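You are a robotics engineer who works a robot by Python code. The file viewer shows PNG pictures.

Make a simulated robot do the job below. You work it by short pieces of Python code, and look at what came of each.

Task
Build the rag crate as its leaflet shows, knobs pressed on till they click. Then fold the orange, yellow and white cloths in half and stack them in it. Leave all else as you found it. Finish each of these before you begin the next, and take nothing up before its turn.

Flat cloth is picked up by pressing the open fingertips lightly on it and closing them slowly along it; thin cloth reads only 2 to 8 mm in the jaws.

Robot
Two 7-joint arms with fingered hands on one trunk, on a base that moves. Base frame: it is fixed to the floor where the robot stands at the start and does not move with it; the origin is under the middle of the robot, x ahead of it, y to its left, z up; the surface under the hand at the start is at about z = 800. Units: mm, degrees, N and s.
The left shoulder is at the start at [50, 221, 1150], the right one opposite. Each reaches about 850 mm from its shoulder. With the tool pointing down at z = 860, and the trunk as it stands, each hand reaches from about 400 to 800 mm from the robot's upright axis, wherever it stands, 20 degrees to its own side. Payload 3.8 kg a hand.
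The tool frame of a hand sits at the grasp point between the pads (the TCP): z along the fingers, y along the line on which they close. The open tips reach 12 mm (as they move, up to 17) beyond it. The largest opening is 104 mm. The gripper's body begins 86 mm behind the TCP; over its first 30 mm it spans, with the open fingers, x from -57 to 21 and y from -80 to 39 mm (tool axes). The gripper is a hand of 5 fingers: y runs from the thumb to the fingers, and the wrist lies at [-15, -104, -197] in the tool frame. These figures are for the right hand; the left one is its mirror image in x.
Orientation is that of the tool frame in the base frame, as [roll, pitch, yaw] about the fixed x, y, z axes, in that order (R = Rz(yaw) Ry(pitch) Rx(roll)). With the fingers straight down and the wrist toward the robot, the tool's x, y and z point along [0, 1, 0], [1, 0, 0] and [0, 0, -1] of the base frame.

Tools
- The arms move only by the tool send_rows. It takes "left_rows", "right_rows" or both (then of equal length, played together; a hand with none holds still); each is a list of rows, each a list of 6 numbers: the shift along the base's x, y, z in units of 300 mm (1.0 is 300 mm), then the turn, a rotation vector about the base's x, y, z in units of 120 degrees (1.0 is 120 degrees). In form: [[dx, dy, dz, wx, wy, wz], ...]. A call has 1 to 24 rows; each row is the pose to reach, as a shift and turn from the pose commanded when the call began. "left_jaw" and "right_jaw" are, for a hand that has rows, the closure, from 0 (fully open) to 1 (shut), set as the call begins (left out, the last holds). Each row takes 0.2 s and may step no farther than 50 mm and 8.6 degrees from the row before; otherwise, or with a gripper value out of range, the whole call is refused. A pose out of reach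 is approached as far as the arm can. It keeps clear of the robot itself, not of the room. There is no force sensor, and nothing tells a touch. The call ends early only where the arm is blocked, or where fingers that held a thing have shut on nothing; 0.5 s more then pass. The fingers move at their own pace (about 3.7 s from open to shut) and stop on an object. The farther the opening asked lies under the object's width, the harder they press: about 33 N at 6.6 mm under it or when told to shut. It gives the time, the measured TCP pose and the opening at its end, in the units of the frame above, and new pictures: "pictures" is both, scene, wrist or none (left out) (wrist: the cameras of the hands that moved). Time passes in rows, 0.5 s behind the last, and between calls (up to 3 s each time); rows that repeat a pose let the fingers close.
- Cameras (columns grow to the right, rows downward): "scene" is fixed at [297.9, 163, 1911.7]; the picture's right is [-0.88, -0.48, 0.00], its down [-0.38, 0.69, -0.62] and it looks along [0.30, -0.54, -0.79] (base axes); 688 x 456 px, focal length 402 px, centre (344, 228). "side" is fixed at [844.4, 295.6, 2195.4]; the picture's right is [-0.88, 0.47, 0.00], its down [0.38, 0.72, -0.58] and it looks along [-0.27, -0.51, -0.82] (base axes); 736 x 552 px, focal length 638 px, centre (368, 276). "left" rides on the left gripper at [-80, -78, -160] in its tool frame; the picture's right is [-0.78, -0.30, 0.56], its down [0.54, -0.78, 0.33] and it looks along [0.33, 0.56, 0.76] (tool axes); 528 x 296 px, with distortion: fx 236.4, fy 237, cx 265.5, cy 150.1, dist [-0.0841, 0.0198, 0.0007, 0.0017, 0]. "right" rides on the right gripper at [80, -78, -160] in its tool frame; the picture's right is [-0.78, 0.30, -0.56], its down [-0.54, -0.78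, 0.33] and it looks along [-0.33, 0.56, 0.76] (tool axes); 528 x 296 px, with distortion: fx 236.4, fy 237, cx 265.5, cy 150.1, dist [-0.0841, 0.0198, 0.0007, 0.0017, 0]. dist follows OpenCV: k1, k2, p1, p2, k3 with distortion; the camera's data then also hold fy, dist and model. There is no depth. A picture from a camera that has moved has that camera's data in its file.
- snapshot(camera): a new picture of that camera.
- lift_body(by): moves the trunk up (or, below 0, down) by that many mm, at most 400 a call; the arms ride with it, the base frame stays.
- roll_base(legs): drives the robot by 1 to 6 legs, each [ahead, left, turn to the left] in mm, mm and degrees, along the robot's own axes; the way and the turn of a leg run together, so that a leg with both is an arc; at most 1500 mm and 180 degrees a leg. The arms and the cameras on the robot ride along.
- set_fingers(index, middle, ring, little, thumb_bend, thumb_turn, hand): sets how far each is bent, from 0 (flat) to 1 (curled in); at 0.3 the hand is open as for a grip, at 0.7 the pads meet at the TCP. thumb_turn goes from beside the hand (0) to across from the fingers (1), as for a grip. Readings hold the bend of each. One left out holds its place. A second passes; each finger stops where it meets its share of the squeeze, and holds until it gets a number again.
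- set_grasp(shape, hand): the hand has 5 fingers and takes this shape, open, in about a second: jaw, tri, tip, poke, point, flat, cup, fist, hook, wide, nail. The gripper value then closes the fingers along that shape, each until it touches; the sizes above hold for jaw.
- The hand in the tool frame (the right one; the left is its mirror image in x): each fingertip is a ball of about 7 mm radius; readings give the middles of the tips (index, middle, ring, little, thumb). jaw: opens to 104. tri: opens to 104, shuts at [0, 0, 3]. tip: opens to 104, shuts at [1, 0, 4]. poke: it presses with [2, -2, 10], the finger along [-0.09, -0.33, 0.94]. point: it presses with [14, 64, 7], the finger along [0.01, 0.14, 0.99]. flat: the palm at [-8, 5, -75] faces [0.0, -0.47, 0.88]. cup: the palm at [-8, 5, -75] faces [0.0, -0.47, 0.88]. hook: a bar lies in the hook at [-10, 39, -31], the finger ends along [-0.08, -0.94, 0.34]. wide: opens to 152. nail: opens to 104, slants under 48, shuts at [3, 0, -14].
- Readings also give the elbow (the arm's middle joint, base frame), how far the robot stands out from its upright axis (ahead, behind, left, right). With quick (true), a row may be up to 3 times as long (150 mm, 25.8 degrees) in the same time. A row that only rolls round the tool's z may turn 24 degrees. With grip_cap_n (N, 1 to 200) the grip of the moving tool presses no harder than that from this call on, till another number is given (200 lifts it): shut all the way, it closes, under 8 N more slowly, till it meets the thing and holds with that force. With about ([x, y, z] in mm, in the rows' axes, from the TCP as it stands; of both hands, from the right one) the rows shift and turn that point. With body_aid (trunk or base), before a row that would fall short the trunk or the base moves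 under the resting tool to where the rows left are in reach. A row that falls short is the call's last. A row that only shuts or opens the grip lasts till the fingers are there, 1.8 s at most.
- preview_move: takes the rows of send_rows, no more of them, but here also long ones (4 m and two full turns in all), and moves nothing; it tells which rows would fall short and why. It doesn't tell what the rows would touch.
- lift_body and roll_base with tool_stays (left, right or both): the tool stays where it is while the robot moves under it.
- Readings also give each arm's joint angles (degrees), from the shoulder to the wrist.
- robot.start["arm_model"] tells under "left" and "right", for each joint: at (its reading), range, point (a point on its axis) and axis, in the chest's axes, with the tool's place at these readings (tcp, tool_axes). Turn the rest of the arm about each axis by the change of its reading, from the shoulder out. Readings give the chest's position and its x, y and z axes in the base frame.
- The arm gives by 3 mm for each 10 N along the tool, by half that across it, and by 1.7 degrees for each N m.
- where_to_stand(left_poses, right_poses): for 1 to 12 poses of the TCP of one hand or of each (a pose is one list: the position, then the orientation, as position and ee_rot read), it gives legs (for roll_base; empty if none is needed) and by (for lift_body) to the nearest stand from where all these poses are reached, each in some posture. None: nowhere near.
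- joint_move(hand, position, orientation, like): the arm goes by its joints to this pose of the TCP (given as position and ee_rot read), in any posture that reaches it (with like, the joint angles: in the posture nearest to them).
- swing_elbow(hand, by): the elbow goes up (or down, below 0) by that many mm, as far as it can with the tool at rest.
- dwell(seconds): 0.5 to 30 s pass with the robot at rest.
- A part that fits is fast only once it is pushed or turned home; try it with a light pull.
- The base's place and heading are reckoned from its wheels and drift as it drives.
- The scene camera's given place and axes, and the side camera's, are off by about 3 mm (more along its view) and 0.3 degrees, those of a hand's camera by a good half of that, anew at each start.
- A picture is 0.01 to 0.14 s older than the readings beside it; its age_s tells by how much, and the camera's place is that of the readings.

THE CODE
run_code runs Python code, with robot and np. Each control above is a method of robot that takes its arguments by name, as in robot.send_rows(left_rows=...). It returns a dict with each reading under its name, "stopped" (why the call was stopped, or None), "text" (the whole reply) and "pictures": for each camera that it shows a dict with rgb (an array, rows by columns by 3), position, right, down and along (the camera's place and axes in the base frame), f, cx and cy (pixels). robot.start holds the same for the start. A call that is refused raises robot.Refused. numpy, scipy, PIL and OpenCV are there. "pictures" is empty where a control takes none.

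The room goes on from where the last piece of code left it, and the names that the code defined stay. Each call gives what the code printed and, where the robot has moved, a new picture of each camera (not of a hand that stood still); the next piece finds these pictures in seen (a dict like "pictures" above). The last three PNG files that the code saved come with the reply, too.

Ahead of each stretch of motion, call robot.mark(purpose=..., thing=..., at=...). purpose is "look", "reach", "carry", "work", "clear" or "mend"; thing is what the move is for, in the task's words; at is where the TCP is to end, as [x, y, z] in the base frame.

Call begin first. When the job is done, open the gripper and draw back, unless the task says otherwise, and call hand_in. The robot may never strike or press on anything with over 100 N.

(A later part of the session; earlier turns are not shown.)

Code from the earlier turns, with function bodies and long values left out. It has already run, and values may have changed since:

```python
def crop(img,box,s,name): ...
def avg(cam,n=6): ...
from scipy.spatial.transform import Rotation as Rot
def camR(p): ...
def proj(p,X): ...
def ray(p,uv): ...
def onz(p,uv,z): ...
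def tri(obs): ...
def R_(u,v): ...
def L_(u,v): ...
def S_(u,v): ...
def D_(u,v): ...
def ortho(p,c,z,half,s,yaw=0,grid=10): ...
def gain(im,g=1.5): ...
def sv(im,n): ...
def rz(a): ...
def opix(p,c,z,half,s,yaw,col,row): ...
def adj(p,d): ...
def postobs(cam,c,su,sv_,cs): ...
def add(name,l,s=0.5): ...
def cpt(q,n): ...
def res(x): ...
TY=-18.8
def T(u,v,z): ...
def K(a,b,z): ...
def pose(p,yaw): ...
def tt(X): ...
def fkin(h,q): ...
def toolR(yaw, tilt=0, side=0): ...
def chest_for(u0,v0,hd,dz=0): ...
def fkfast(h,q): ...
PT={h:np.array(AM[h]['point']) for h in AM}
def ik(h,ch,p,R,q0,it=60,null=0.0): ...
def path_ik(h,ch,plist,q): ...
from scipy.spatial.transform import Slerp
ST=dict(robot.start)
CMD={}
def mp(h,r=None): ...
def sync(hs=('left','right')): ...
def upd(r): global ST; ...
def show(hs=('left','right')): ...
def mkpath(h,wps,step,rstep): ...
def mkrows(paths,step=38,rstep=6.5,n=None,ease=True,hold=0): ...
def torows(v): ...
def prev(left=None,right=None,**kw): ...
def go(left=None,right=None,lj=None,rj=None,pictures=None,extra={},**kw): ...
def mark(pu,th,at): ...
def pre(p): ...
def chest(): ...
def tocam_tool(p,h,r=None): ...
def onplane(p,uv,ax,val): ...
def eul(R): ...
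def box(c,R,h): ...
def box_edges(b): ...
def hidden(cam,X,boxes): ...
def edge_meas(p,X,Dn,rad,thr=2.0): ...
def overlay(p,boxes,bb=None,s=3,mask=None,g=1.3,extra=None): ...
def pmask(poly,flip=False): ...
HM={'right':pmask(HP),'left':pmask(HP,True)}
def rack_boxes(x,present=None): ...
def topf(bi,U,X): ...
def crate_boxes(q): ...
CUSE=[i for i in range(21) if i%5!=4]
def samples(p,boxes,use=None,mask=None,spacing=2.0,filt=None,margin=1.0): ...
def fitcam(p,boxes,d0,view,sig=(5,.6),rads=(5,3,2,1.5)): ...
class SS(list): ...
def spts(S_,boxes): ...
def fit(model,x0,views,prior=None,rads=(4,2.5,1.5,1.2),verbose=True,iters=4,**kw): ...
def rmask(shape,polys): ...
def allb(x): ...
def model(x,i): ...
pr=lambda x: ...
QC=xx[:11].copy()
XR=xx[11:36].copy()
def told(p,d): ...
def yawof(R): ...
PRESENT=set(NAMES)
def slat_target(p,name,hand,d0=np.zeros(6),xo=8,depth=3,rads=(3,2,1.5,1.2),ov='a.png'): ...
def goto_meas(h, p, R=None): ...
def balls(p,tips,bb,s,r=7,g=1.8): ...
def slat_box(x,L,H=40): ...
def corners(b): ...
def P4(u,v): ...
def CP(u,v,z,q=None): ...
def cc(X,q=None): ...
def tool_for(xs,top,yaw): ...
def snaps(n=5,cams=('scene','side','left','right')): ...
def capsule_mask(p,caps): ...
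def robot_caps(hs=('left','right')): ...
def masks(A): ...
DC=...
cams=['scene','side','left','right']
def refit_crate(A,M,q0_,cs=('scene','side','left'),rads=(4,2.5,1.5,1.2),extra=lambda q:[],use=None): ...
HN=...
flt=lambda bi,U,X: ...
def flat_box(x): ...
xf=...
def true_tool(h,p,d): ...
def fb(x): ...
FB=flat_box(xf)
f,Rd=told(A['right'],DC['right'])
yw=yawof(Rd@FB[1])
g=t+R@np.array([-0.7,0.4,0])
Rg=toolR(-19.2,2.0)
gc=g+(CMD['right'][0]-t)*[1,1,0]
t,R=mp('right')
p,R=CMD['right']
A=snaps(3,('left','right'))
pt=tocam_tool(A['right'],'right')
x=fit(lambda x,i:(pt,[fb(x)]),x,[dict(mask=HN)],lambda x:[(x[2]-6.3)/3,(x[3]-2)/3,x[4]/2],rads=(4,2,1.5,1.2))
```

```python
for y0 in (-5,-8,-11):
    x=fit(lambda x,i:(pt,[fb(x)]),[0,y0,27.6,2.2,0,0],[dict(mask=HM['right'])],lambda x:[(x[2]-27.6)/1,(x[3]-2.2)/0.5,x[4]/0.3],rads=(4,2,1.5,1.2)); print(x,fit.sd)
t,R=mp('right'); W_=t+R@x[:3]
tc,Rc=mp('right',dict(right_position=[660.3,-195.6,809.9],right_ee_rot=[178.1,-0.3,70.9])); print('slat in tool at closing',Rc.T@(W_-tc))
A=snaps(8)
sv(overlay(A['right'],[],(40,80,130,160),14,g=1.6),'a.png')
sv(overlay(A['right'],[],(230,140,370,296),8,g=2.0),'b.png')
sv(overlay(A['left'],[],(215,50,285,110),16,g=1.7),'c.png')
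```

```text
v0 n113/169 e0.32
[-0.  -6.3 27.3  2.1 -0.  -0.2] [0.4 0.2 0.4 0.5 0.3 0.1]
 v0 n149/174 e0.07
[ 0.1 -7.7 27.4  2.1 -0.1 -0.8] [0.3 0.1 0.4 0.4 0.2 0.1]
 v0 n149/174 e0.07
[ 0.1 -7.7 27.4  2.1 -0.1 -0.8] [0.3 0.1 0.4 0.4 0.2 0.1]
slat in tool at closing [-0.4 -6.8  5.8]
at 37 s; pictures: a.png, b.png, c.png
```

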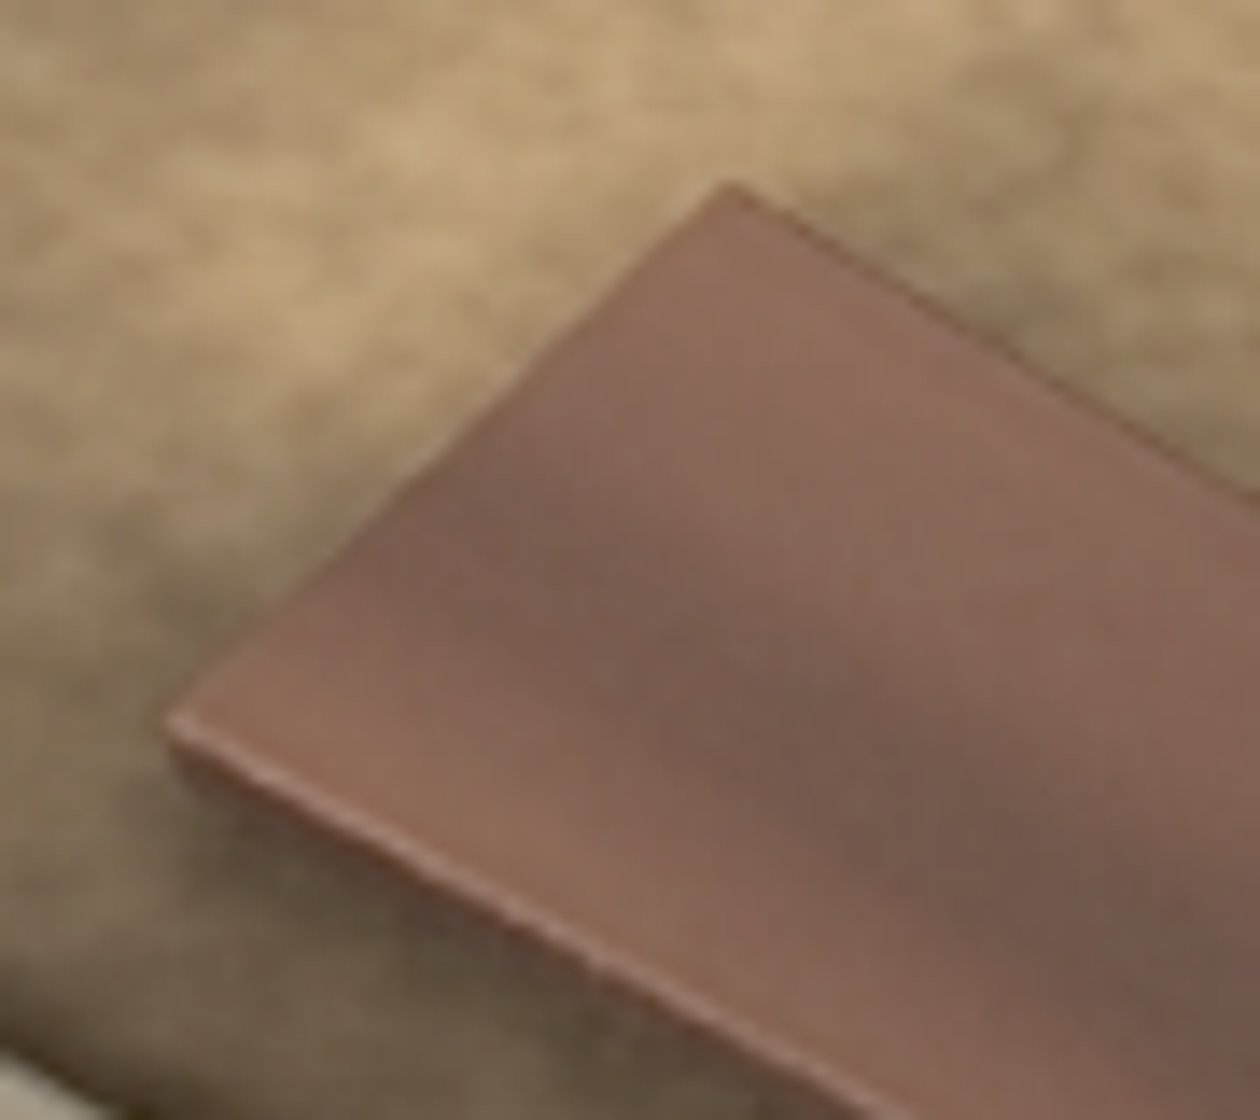

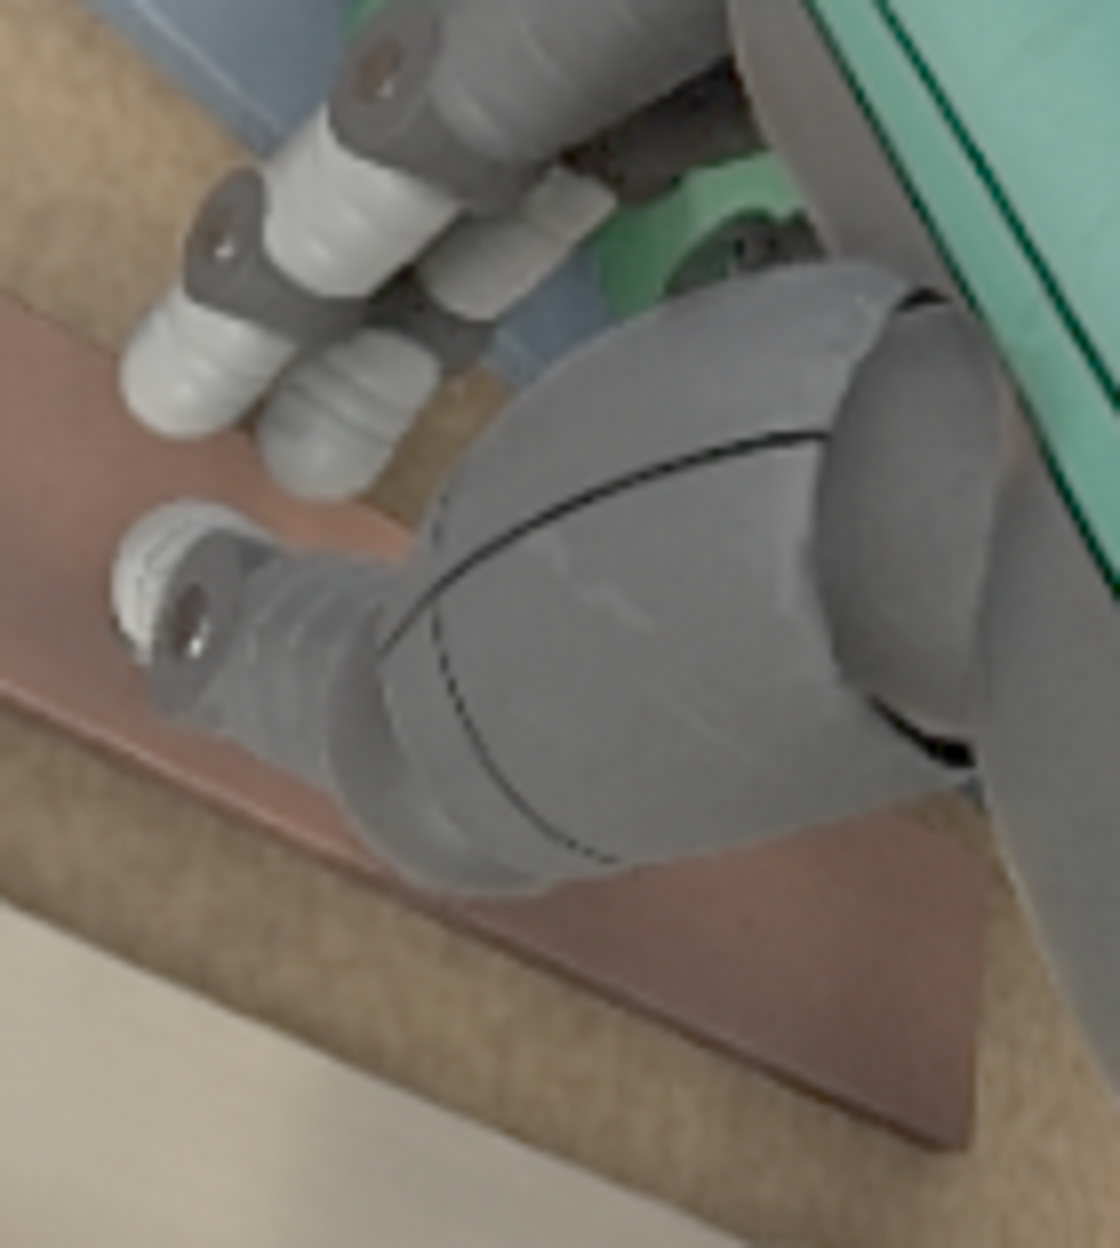

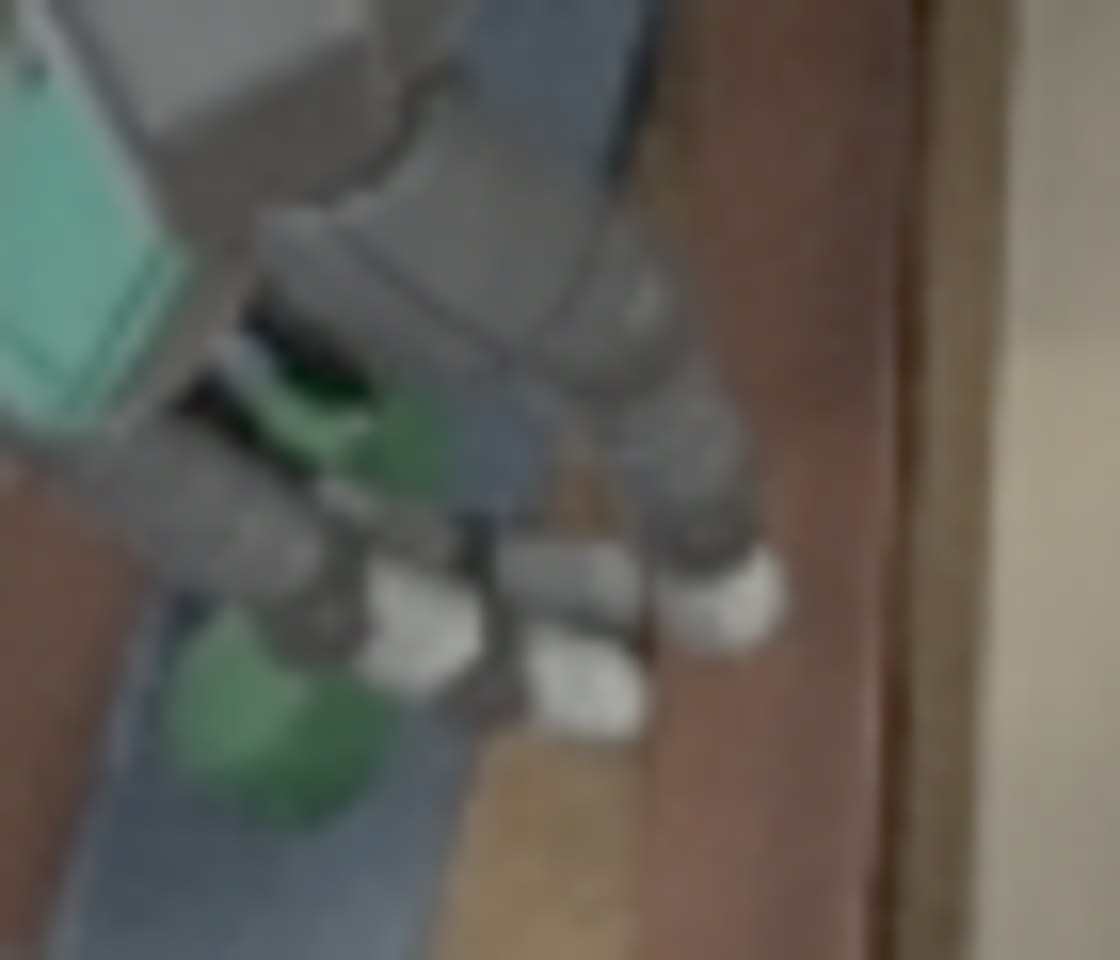

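```python
M=masks(A); B=crate_boxes(QC)+rack_boxes(XR,PRESENT)
for c in cams:
    DC[c]=fit(lambda x,i:(adj(A[c],x),B),DC[c],[dict(use=CUSE+[21,22,23,24,27,28],mask=M[c],filt=flt)],lambda x:(x-DC[c])/np.array([3]*3+[.3]*3),rads=(3,2,1.5),verbose=False)
xf=fit(lambda x,i:(adj(A[cams[i]],DC[cams[i]]),crate_boxes(QC)+[flat_box(x)]),[xf[0]-5.5,xf[1]+2,-18.3,800],[dict(use=[21],mask=M[c]) for c in cams],lambda x:[(x[3]-800)/2],rads=(4,2,1.5,1.2)); print(xf,tt(np.r_[xf[:2],0]), 'crate',tt(np.r_[QC[:2],0]))
ch=chest(); print('shoulderL',tt(ch[0]+ch[1]@PT['left'][1]))
def toolpts(h,p,R):
    sx=1 if h=='right' else -1
    return {n:tt(p+R@np.array([sx*x,y,z])).round() for n,(x,y,z) in dict(cam=(80,-78,-160),wrist=(-15,-104,-197)).items()}
for dz in (0,-100):
  for s_ in (-30,-40):
    c2=(ch[0]+[0,0,dz],ch[1]); q=ST['left_joint angles']; print(dz,s_)
    for a,u,z in [(85,683,804),(70,683,804),(45,692,817),(0,707,820)]:
        p=T(u,263,z); R=toolR(TY,a,s_); q,e,m,P=ik('left',c2,p,R,q,null=15)
        print('   ',a,'e%.0f m%.0f'%(e,m),q.round(),'el',tt(P[3]).round(),toolpts('left',p,R))
for p in (T(683,150,810),T(707,140,830)):
    q,e,m,P=ik('right',ch,p,toolR(TY),ST['right_joint angles'],null=15); print('R e%.0f m%.0f'%(e,m),q.round(),tt(P[3]).round())
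```

```text
v0 n91/92 e0.20 v1 n159/166 e0.29 v2 n120/145 e0.17 v3 n147/175 e0.17
[ 655.8 -192.4  -18.   799.8] [682.8  29.2   0. ] crate [538.1  65.1   0. ]
shoulderL [ 170.7  159.7 1149.6]
0 -30
    85 e0 m28 [  25.    5.   23.   47.  129.  -83. -123.] el [274. 218. 881.] {'cam': array([498., 274., 742.]), 'wrist': array([511., 374., 715.])}
    70 e0 m31 [  15.    8.   16.   68.  126.  -63. -107.] el [223. 219. 867.] {'cam': array([489., 274., 792.]), 'wrist': array([494., 374., 762.])}
    45 e0 m48 [ 10.  25.   0.  87. 109. -37. -65.] el [186. 290. 887.] {'cam': array([511., 274., 888.]), 'wrist': array([503., 374., 859.])}
    0 e0 m61 [ 42.  44. -32.  81.  78. -54.   7.] el [273. 376. 980.] {'cam': array([629., 274., 999.]), 'wrist': array([603., 374., 983.])}
0 -40
    85 e0 m21 [  37.   11.   20.   27.  127.  -94. -123.] el [317. 256. 914.] {'cam': array([503., 305., 741.]), 'wrist': array([533., 401., 713.])}
    70 e0 m34 [  23.   11.   16.   55.  125.  -74. -103.] el [256. 240. 881.] {'cam': array([493., 305., 790.]), 'wrist': array([515., 401., 755.])}
    45 e0 m45 [ 16.  22.   4.  77. 113. -51. -66.] el [214. 281. 886.] {'cam': array([514., 305., 885.]), 'wrist': array([519., 401., 843.])}
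    0 e0 m59 [ 40.  41. -27.  75.  88. -56.  -0.] el [275. 365. 968.] {'cam': array([629., 305., 994.]), 'wrist': array([603., 401., 961.])}
-100 -30
    85 e0 m28 [  16.    5.   18.   77.  130.  -67. -109.] el [232. 208. 767.] {'cam': array([498., 274., 742.]), 'wrist': array([511., 374., 715.])}
    70 e0 m36 [ 10.  13.  12.  89. 124. -50. -91.] el [195. 236. 767.] {'cam': array([489., 274., 792.]), 'wrist': array([494., 374., 762.])}
    45 e0 m43 [ 11.  40.  -4. 101. 104. -28. -41.] el [176. 351. 827.] {'cam': array([511., 274., 888.]), 'wrist': array([503., 374., 859.])}
    0 e0 m54 [ 51.  50. -35.  88.  81. -61.  16.] el [280. 400. 921.] {'cam': array([629., 274., 999.]), 'wrist': array([603., 374., 983.])}
-100 -40
    85 e0 m31 [  23.    8.   18.   67.  129.  -77. -103.] el [259. 231. 779.] {'cam': array([503., 305., 741.]), 'wrist': array([533., 401., 713.])}
    70 e0 m37 [ 16.  14.  14.  80. 124. -62. -86.] el [224. 247. 775.] {'cam': array([493., 305., 790.]), 'wrist': array([515., 401., 755.])}
    45 e0 m51 [ 15.  31.   2.  93. 109. -44. -47.] el [201. 321. 806.] {'cam': array([514., 305., 885.]), 'wrist': array([519., 401., 843.])}
    0 e0 m54 [ 47.  48. -29.  83.  89. -61.  12.] el [278. 392. 907.] {'cam': array([629., 305., 994.]), 'wrist': array([603., 401., 961.])}
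R e0 m22 [ 80.  -1. -93.  71.  36. -81.  91.] [ 523. -185. 1059.]
R e0 m24 [ 83.   1. -92.  70.  39. -80.  88.] [ 530. -193. 1072.]
at 37 s; pictures: none, as the robot has not moved
```

```python
def tbox(u0,u1,v0,v1,z0,z1): return box(T((u0+u1)/2,(v0+v1)/2,(z0+z1)/2),rz(TY),[(u1-u0)/2,(v1-v0)/2,(z1-z0)/2])
def env():
    E={'table':tbox(419,1024,-765,233,690,800),'shelf':tbox(812,1030,-740,194,1112,1400),'wall':tbox(1030,1200,-900,900,0,2000),'sideshelf':tbox(-300,412,-800,-548,840,900),'upshelf':tbox(-400,415,-850,-625,1190,1500)}
    for su in(1,-1):
        for s_ in(1,-1): E['post%d%d'%(su,s_)]=box(CP(su*90,s_*155,855),rz(QC[2]),[15,15,55])
    E['base']=box(CP(0,0,806),rz(QC[2]),[105,170,6]); E['rack']=box(K(866,86,824),rz(-29),[82,180,24])
    return E
def hand_spheres(h,p,R):
    sx=1 if h=='right' else -1
    L=[('wrist',-15,-104,-197,48),('w2',-15,-70,-162,42),('palm',-15,-30,-122,40),('palm2',-2,5,-92,27),('palm3',-33,5,-92,27),('thumbbase',0,-52,-85,24),('thumbmid',0,-40,-52,15),('cam',84,-84,-168,26),('brk',35,-80,-165,14)]
    return [(n,p+R@np.array([sx*x,y,z]),r) for n,x,y,z,r in L]
def clearance(h,wps,tips=True,skip=(),**kw):
    V=mkrows({h:wps},**kw)[h]; E=env(); best={}; q=ST[h+'_joint angles']; ch=chest(); mm=99
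    for i,x in enumerate(V):
        p=CMD[h][0]+x[:3]; R=Rot.from_rotvec(np.radians(x[3:])).as_matrix()@CMD[h][1]
        Sp=hand_spheres(h,p,R); q,e,m,P=ik(h,ch,p,R,q,null=4,it=16); mm=min(mm,m if e<2 else -e)
        Sp+=[('fore',P[3]+(P[5]-P[3])*t_,34) for t_ in(.3,.5,.7,.85)]+[('elbow',P[3],62)]
        if tips: Sp+=[('tip',p+R@np.array(f_),8) for f_ in ST[h+'_fingertips']]
        for n,c,r in Sp:
            for k,(bc,bR,bh) in E.items():
                if k in skip: continue
                d=np.linalg.norm(np.maximum(abs((c-bc)@bR)-bh,0))-r
                if d<best.get((n,k),(25,))[0]: best[(n,k)]=(round(d),i)
    print(h,len(V),'rows; joint margin %.0f; near:'%mm,best)
su,sv0=tt(np.r_[xf[:2],0])[:2]
RL=toolR(TY,76,-35); gL=T(su,263,804); preL=gL-75*RL[:,2]
p0_,R0_=CMD['left']; midL=(T(575,345,915),Slerp([0,1],Rot.from_matrix([R0_,RL]))(0.55).as_matrix())
clearance('left',[midL,(preL,RL)]); prev(left=[midL,(preL,RL)])
p,R=CMD['right']; pr_=p+rz(TY)@[-6.5,1,0]; pr_[2]=816
clearance('right',[(pr_,R),(pr_+rz(TY)@[0,117,0],R)])
```

```text
left 15 rows; joint margin 20; near: {}
15 rows: every row is in reach
left fingertips at the last pose, as now bent (base frame): [[698.0, 79.0, 876.0], [712.0, 89.0, 875.0], [723.0, 102.0, 874.0], [724.0, 126.0, 873.0], [675.0, 93.0, 762.0]]
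right 4 rows; joint margin 23; near: {('tip', 'table'): (4, 3), ('tip', 'base'): (5, 2)}
at 37 s; pictures: scene, side
```

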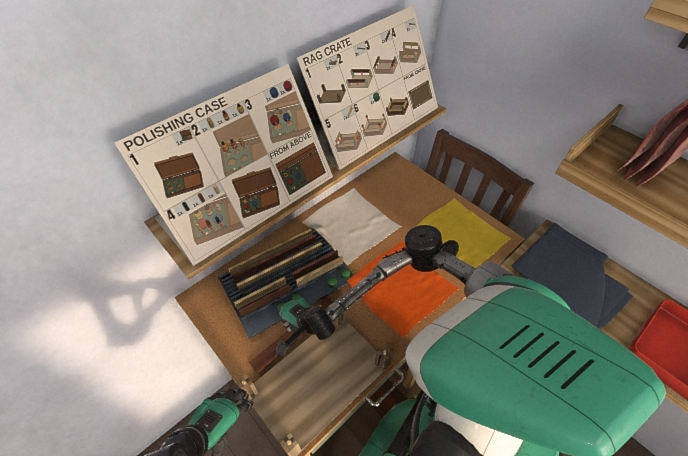

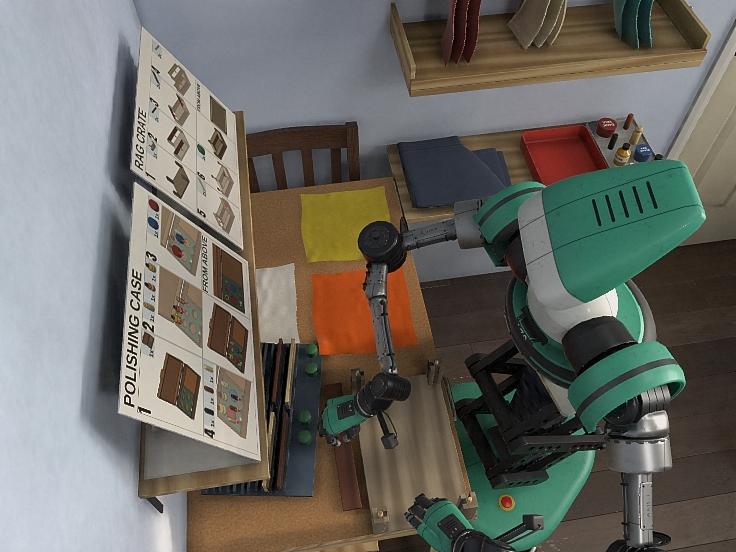

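```python
mark('mend','fallen dark long slat',pr_+rz(TY)@[0,117,0])
r=upd(robot.set_grasp(shape='tri',hand='left'))
r=go(right=[(pr_+[0,0,5],R),(pr_,R)],rj=1-13/104,step=6); show(('right',)); print(ST['right_fingertips'])
r=go(right=[(pr_+rz(TY)@[2,117,0],R)],left=[midL,(preL,RL)],lj=1-32/104); show(); print(ST['left_fingertips'])
A=snaps(4)
sv(overlay(A['left'],[],None,3,g=1.5),'a.png'); crop(gain(A['side']['rgb']),(300,380,480,552),6,'b.png')
```

```text
right pos [ 655.  -193.6  816.8] tab [682.4  27.8 816.8] rot [178.0, 0.0, 70.9] w 14.4 q [77.4, 23.8, -90.5, 99.4, 30.7, -84.8, 92.3] elb [ 532.7 -310.9 1052. ] cmd-meas [-0.5  0.5 -0.8]
t 39.0 base [134.3, -115.0, -7.2] chest [145.4, -118.2, 1155.0] [0.9823, -0.1268, -0.1377] [-228.0, 229.0]
[[7.7, 12.9, 4.0], [-9.1, 14.2, 3.4], [-25.7, -7.3, -55.6], [-36.0, -8.5, -61.3], [0.5, -14.5, 3.2]]
left pos [687.8  89.1 819.1] tab [622.4 306.  819.1] rot [101.3, 8.2, 37.2] w 29.6 q [13.0, 10.8, 23.8, 65.5, 128.9, -78.1, -104.4] elb [208.3 234.6 869.1] cmd-meas [ 0.8 -0.2 -0.2]
right pos [694.3 -82.7 816.5] tab [683.9 145.5 816.5] rot [178.0, 0.0, 70.9] w 12.0 q [77.4, 0.3, -89.2, 74.1, 31.0, -83.8, 90.1] elb [ 521.8 -192.2 1047.8] cmd-meas [-0.2 -0.2 -0.5]
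t 42.5 base [134.3, -115.0, -7.2] chest [145.5, -118.2, 1155.3] [0.9824, -0.1267, -0.1375] [-228.0, 229.0]
[[-9.9, 22.7, 3.2], [9.2, 22.9, 3.7], [24.6, -6.2, -54.7], [37.0, -8.4, -61.3], [-0.1, -24.7, 3.0]]
at 42 s; pictures: scene, right, left, side, a.png, b.png
```

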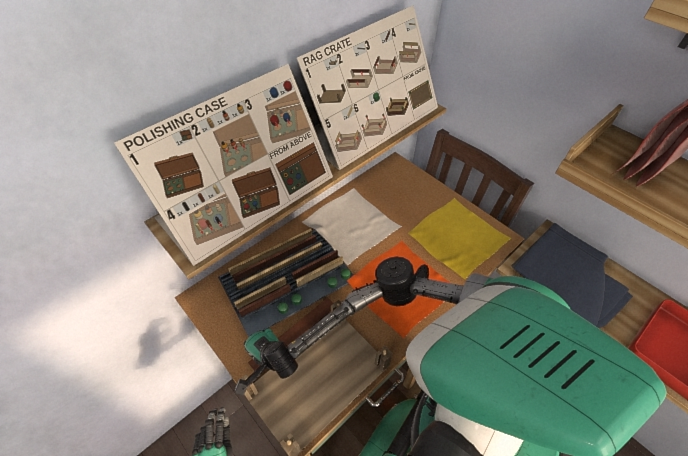

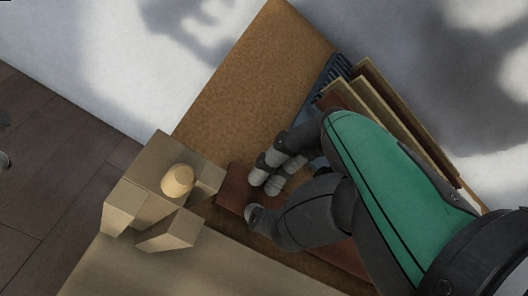

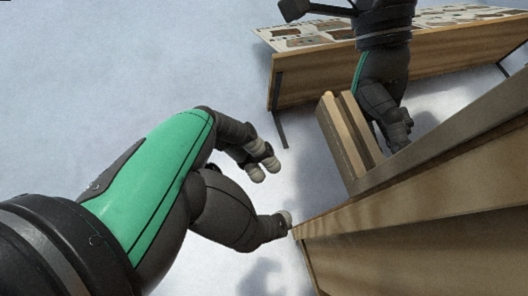

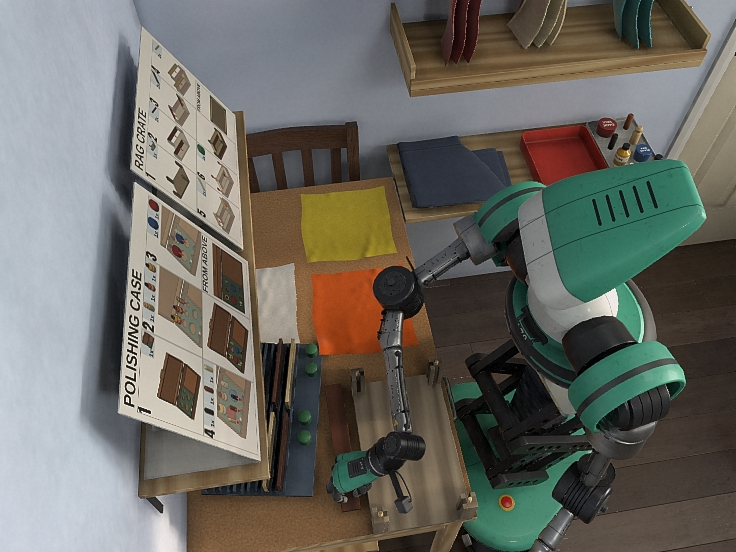

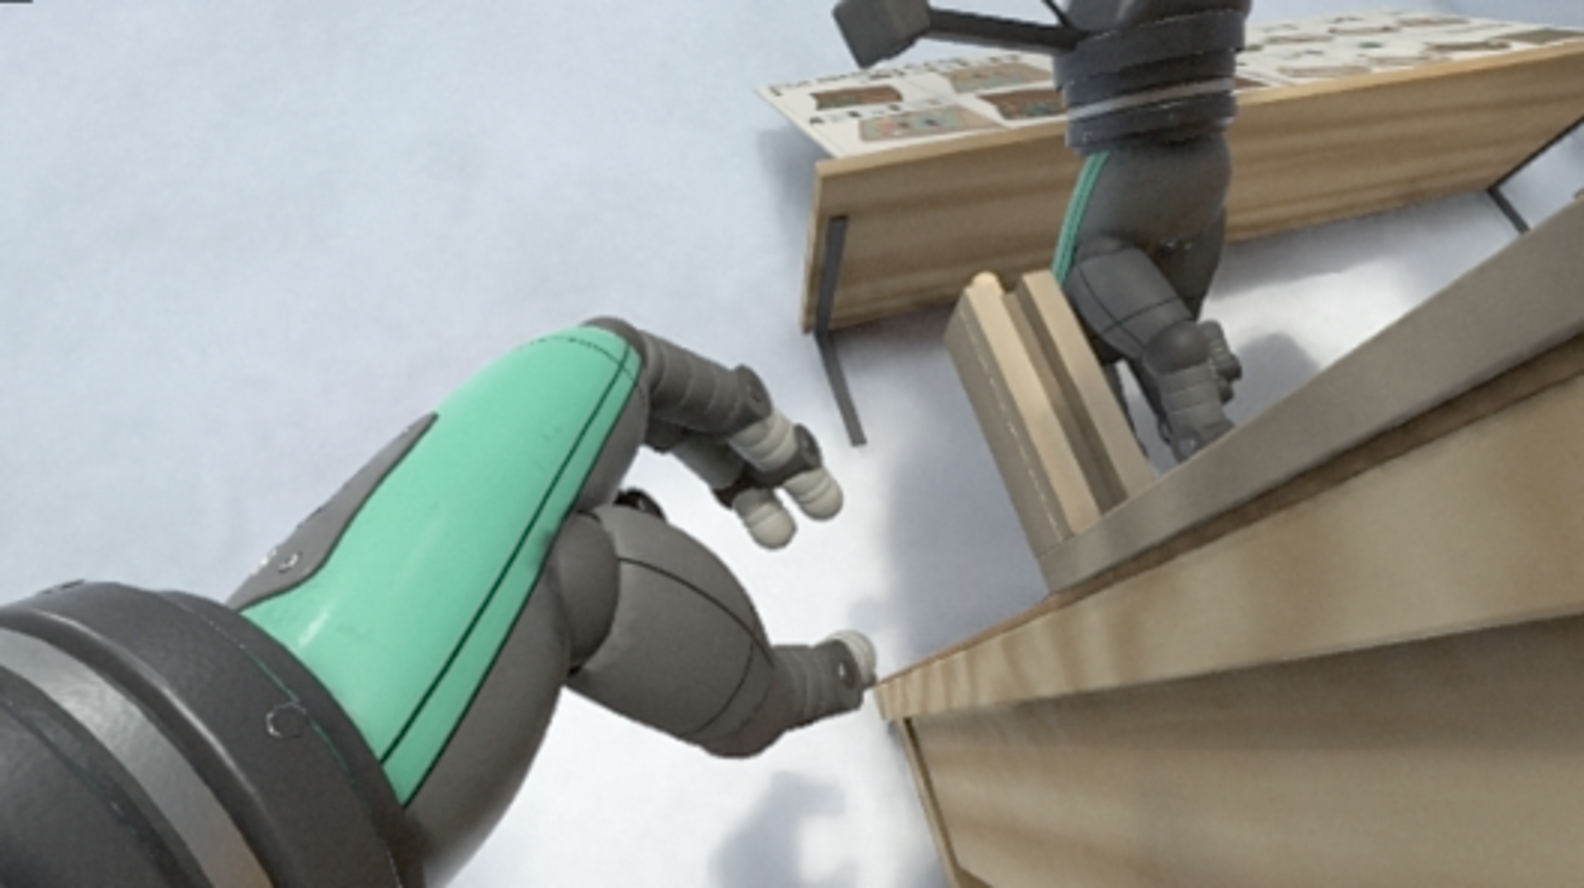

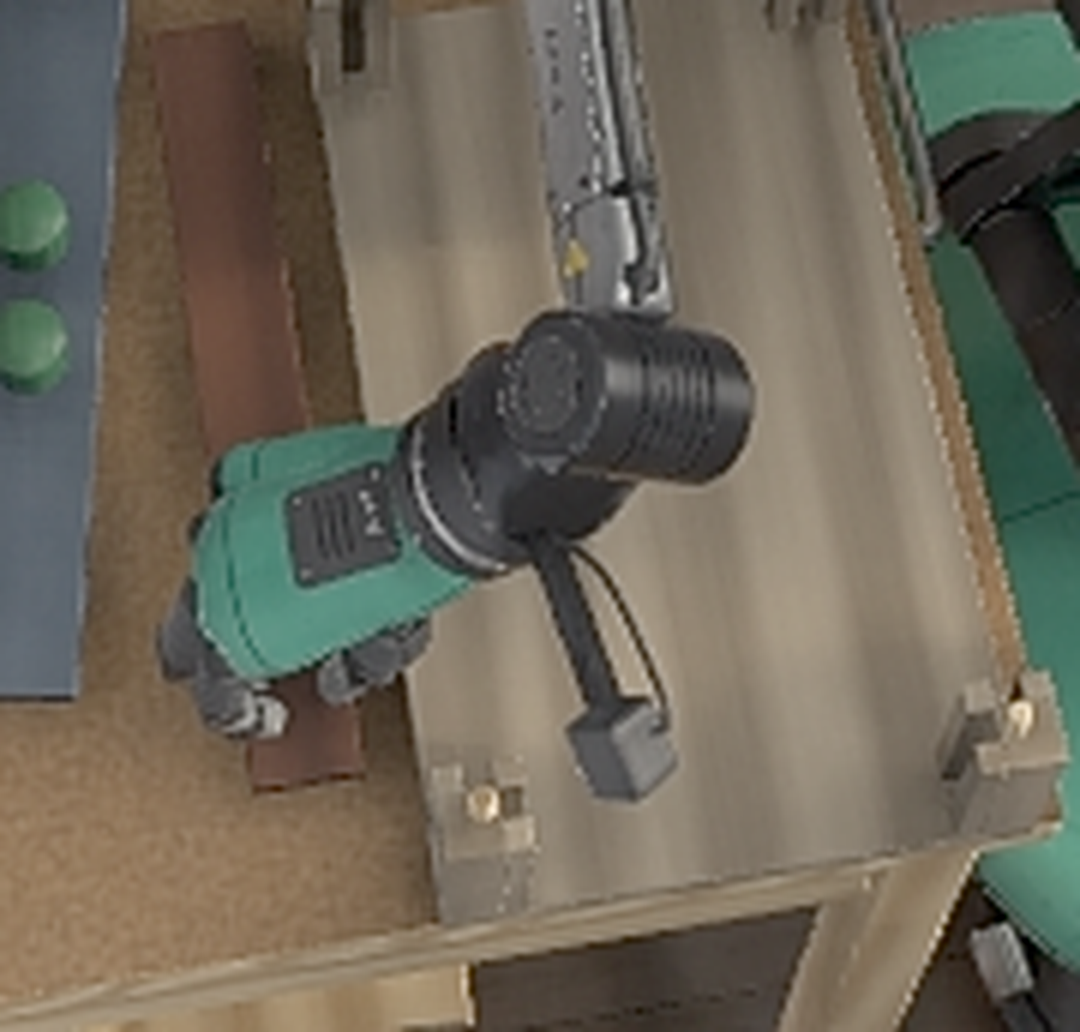

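```python
R=CMD['right'][1]; g=T(su+1.2,42,810.2)
r=go(right=[(T(su+1,138,826),R),(T(su+1,60,827),R),(g+[0,0,13],R),(g,R)],rj=1-45/104,step=13); show(('right',)); print(ST['right_fingertips'])
r=go(right=[(g,R)],rj=1.0,n=1,hold=2,extra=dict(grip_cap_n=8)); show(('right',)); print(ST['right_fingertips'])
if 28<ST['right_gripper_width']<42:
    r=go(right=[(g+rz(TY)@[4,117,0],R)],step=14); show(('right',)); print(ST['right_fingertips'])
A=snaps(4)
sv(overlay(A['left'],[],None,3,g=1.5),'a.png'); crop(gain(A['side']['rgb']),(300,380,480,552),6,'b.png')
```

```text
right pos [ 661.9 -181.1  810.3] tab [684.9  41.9 810.3] rot [178.1, 0.0, 70.9] w 44.4 q [76.9, 20.9, -90.7, 96.0, 30.4, -84.1, 92.2] elb [ 532.7 -296.2 1048. ] cmd-meas [-0.9  0.4 -0.1]
t 45.2 base [134.3, -115.0, -7.2] chest [145.7, -118.3, 1155.4] [0.9823, -0.1268, -0.1376] [-228.0, 229.0]
[[9.3, 29.2, 3.6], [-7.2, 29.4, 4.2], [-25.7, -7.3, -55.6], [-36.0, -8.5, -61.3], [0.4, -29.8, 2.7]]
right pos [ 661.1 -180.3  812.8] tab [683.9  42.4 812.8] rot [178.0, -0.1, 70.9] w 29.4 q [77.0, 20.9, -90.5, 96.2, 30.5, -84.3, 92.2] elb [ 533.1 -297.2 1049.3] cmd-meas [-0.1 -0.4 -2.6]
t 46.9 base [134.3, -115.0, -7.2] chest [144.9, -118.0, 1155.2] [0.9824, -0.1268, -0.1369] [-228.0, 229.0]
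[[8.0, 19.5, 3.8], [-8.4, 22.1, 3.1], [-24.8, -5.9, -62.1], [-36.4, -6.7, -65.8], [-0.3, -21.6, 3.0]]
right pos [703.2 -72.  812.7] tab [688.9 158.5 812.7] rot [178.0, 0.1, 70.9] w 29.0 q [77.4, -2.8, -89.1, 69.0, 30.9, -82.2, 89.1] elb [ 516.6 -176.9 1048.1] cmd-meas [-0.7  0.8 -2.5]
t 49.3 base [134.3, -115.0, -7.2] chest [145.3, -118.0, 1154.7] [0.9823, -0.1267, -0.1376] [-228.0, 229.0]
[[8.0, 20.0, 3.3], [-7.5, 22.8, 3.7], [-25.2, -5.5, -65.3], [-37.4, -6.1, -70.2], [-0.5, -18.7, 2.2]]
at 49 s; pictures: scene, right, side, a.png, b.png
```

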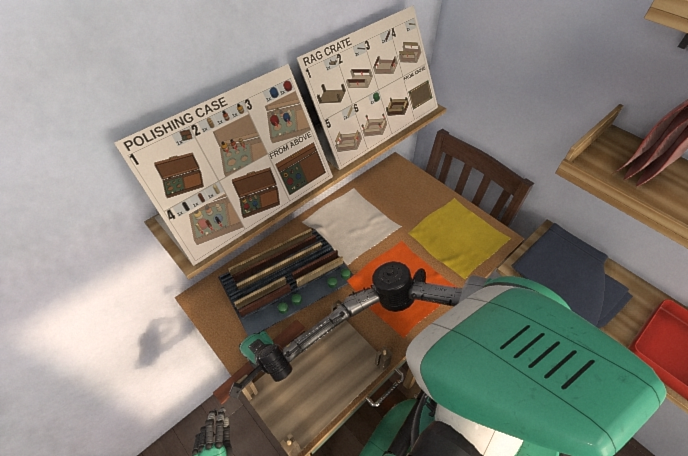

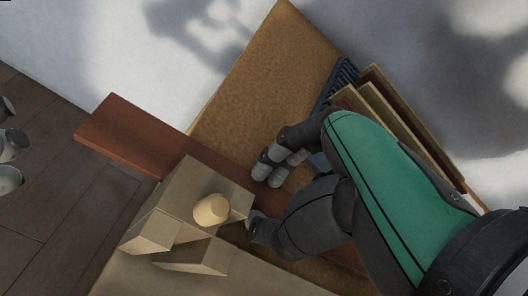

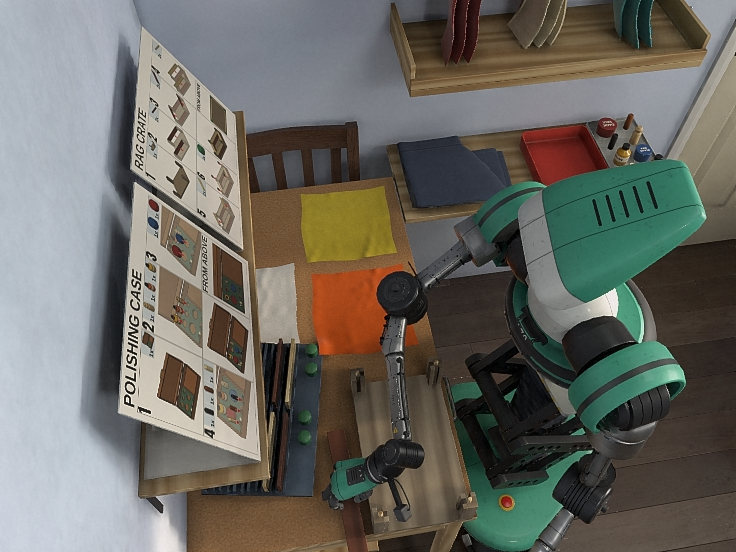

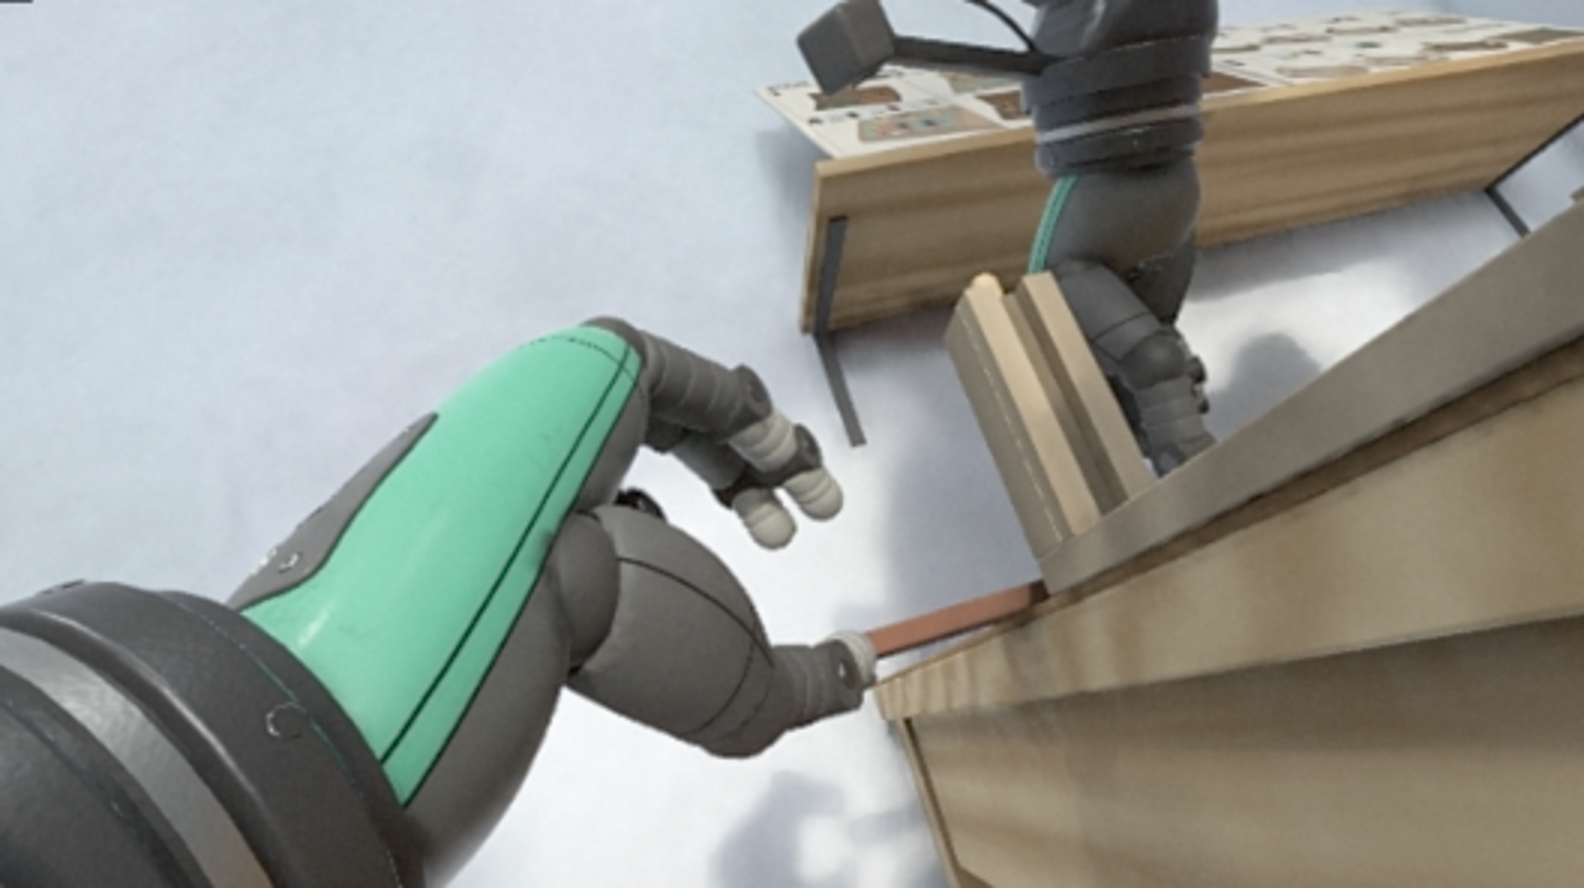

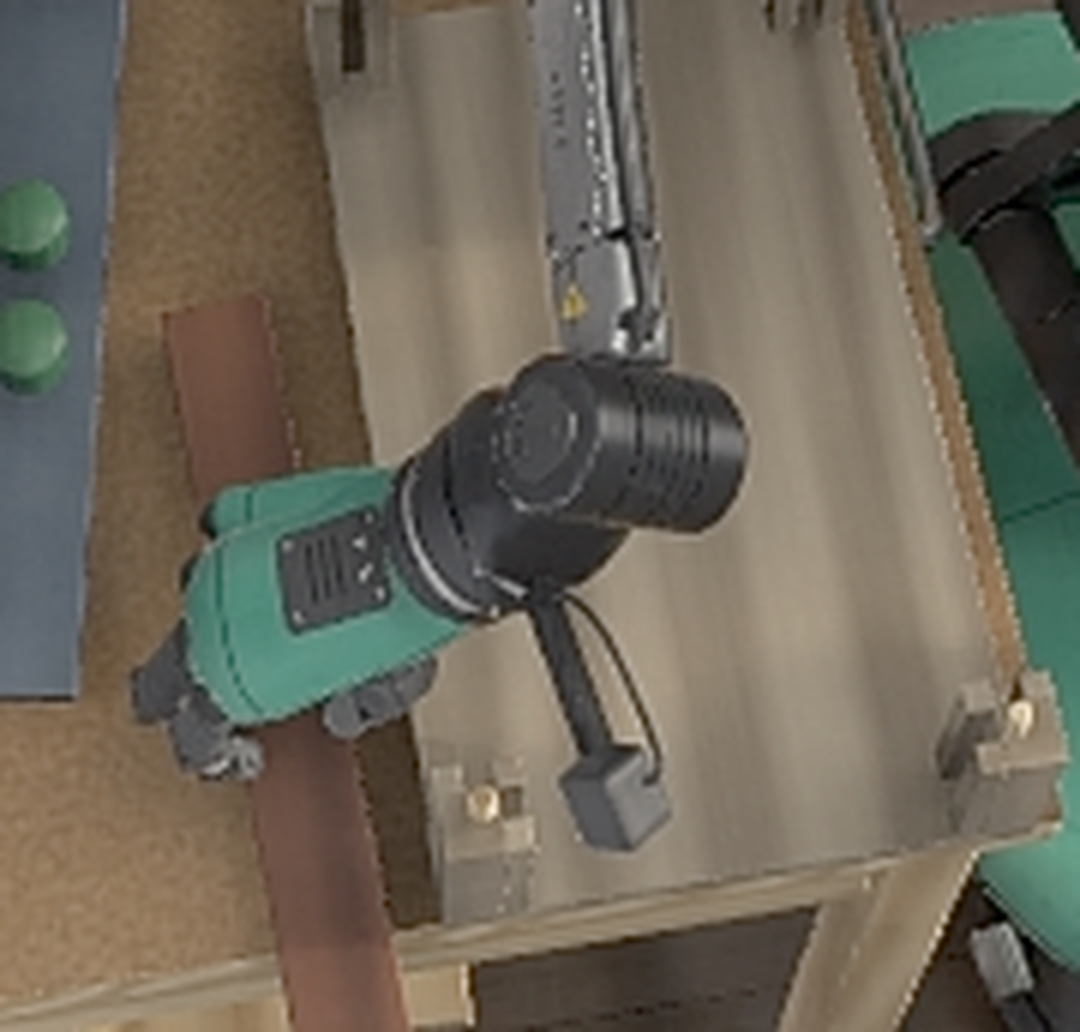

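```python
M=masks(A); M['right']=HN|capsule_mask(A['right'],robot_caps(('left',))); M['left']=pmask([(0,190),(70,185),(190,100),(260,110),(285,150),(285,185),(298,215),(290,245),(250,258),(170,240),(130,296),(0,296)])|capsule_mask(A['left'],robot_caps(('right',)))
TB=tbox(419.5,1024,-765,233,778,800)
B=crate_boxes(QC)+rack_boxes(XR,PRESENT)
for c in cams:
    DC[c]=fit(lambda x,i:(adj(A[c],x),B+[TB]),DC[c],[dict(use=CUSE+([21,22,23,24,27,28] if c in('scene','side') else []),mask=M[c],filt=flt)],lambda x:(x-DC[c])/np.array([3]*3+[.3]*3),rads=(5,3,2,1.5)); print(c,DC[c])
x0=np.r_[T(687,146,0)[:2],-18,800]
xf=fit(lambda x,i:(adj(A[cams[i]],DC[cams[i]]),crate_boxes(QC)+[flat_box(x)]),x0,[dict(use=[21],mask=M[c]) for c in cams],lambda x:[(x[3]-800)/2],rads=(4,2,1.5,1.2)); print(xf,tt(np.r_[xf[:2],0]))
sv(overlay(adj(A['left'],DC['left']),crate_boxes(QC)+[flat_box(xf),TB],(230,60,528,296),5,M['left']),'a.png')
sv(overlay(adj(A['right'],DC['right']),crate_boxes(QC)+[flat_box(xf),TB],(0,40,380,296),4,M['right']),'b.png')
```

```text
v0 n1635/1768 e0.21
scene [ 3.6  2.4 -1.1 -0.3 -0.  -0.2]
 v0 n1742/1821 e0.14
side [-2.4  2.6  0.1 -0.1 -0.3 -0. ]
 v0 n115/116 e0.13
left [ 0.8 -1.1  0.6 -0.4 -0.4  0.1]
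 v0 n298/301 e0.16
right [-1.   1.9  1.  -0.  -0.3  0.4]
 v0 n71/77 e0.17 v1 n91/105 e0.19 v2 n43/125 e0.34 v3 n81/94 e0.28
[696.3 -83.6 -16.1 800.8] [686.1 145.2   0. ]
at 49 s; pictures: a.png, b.png
```

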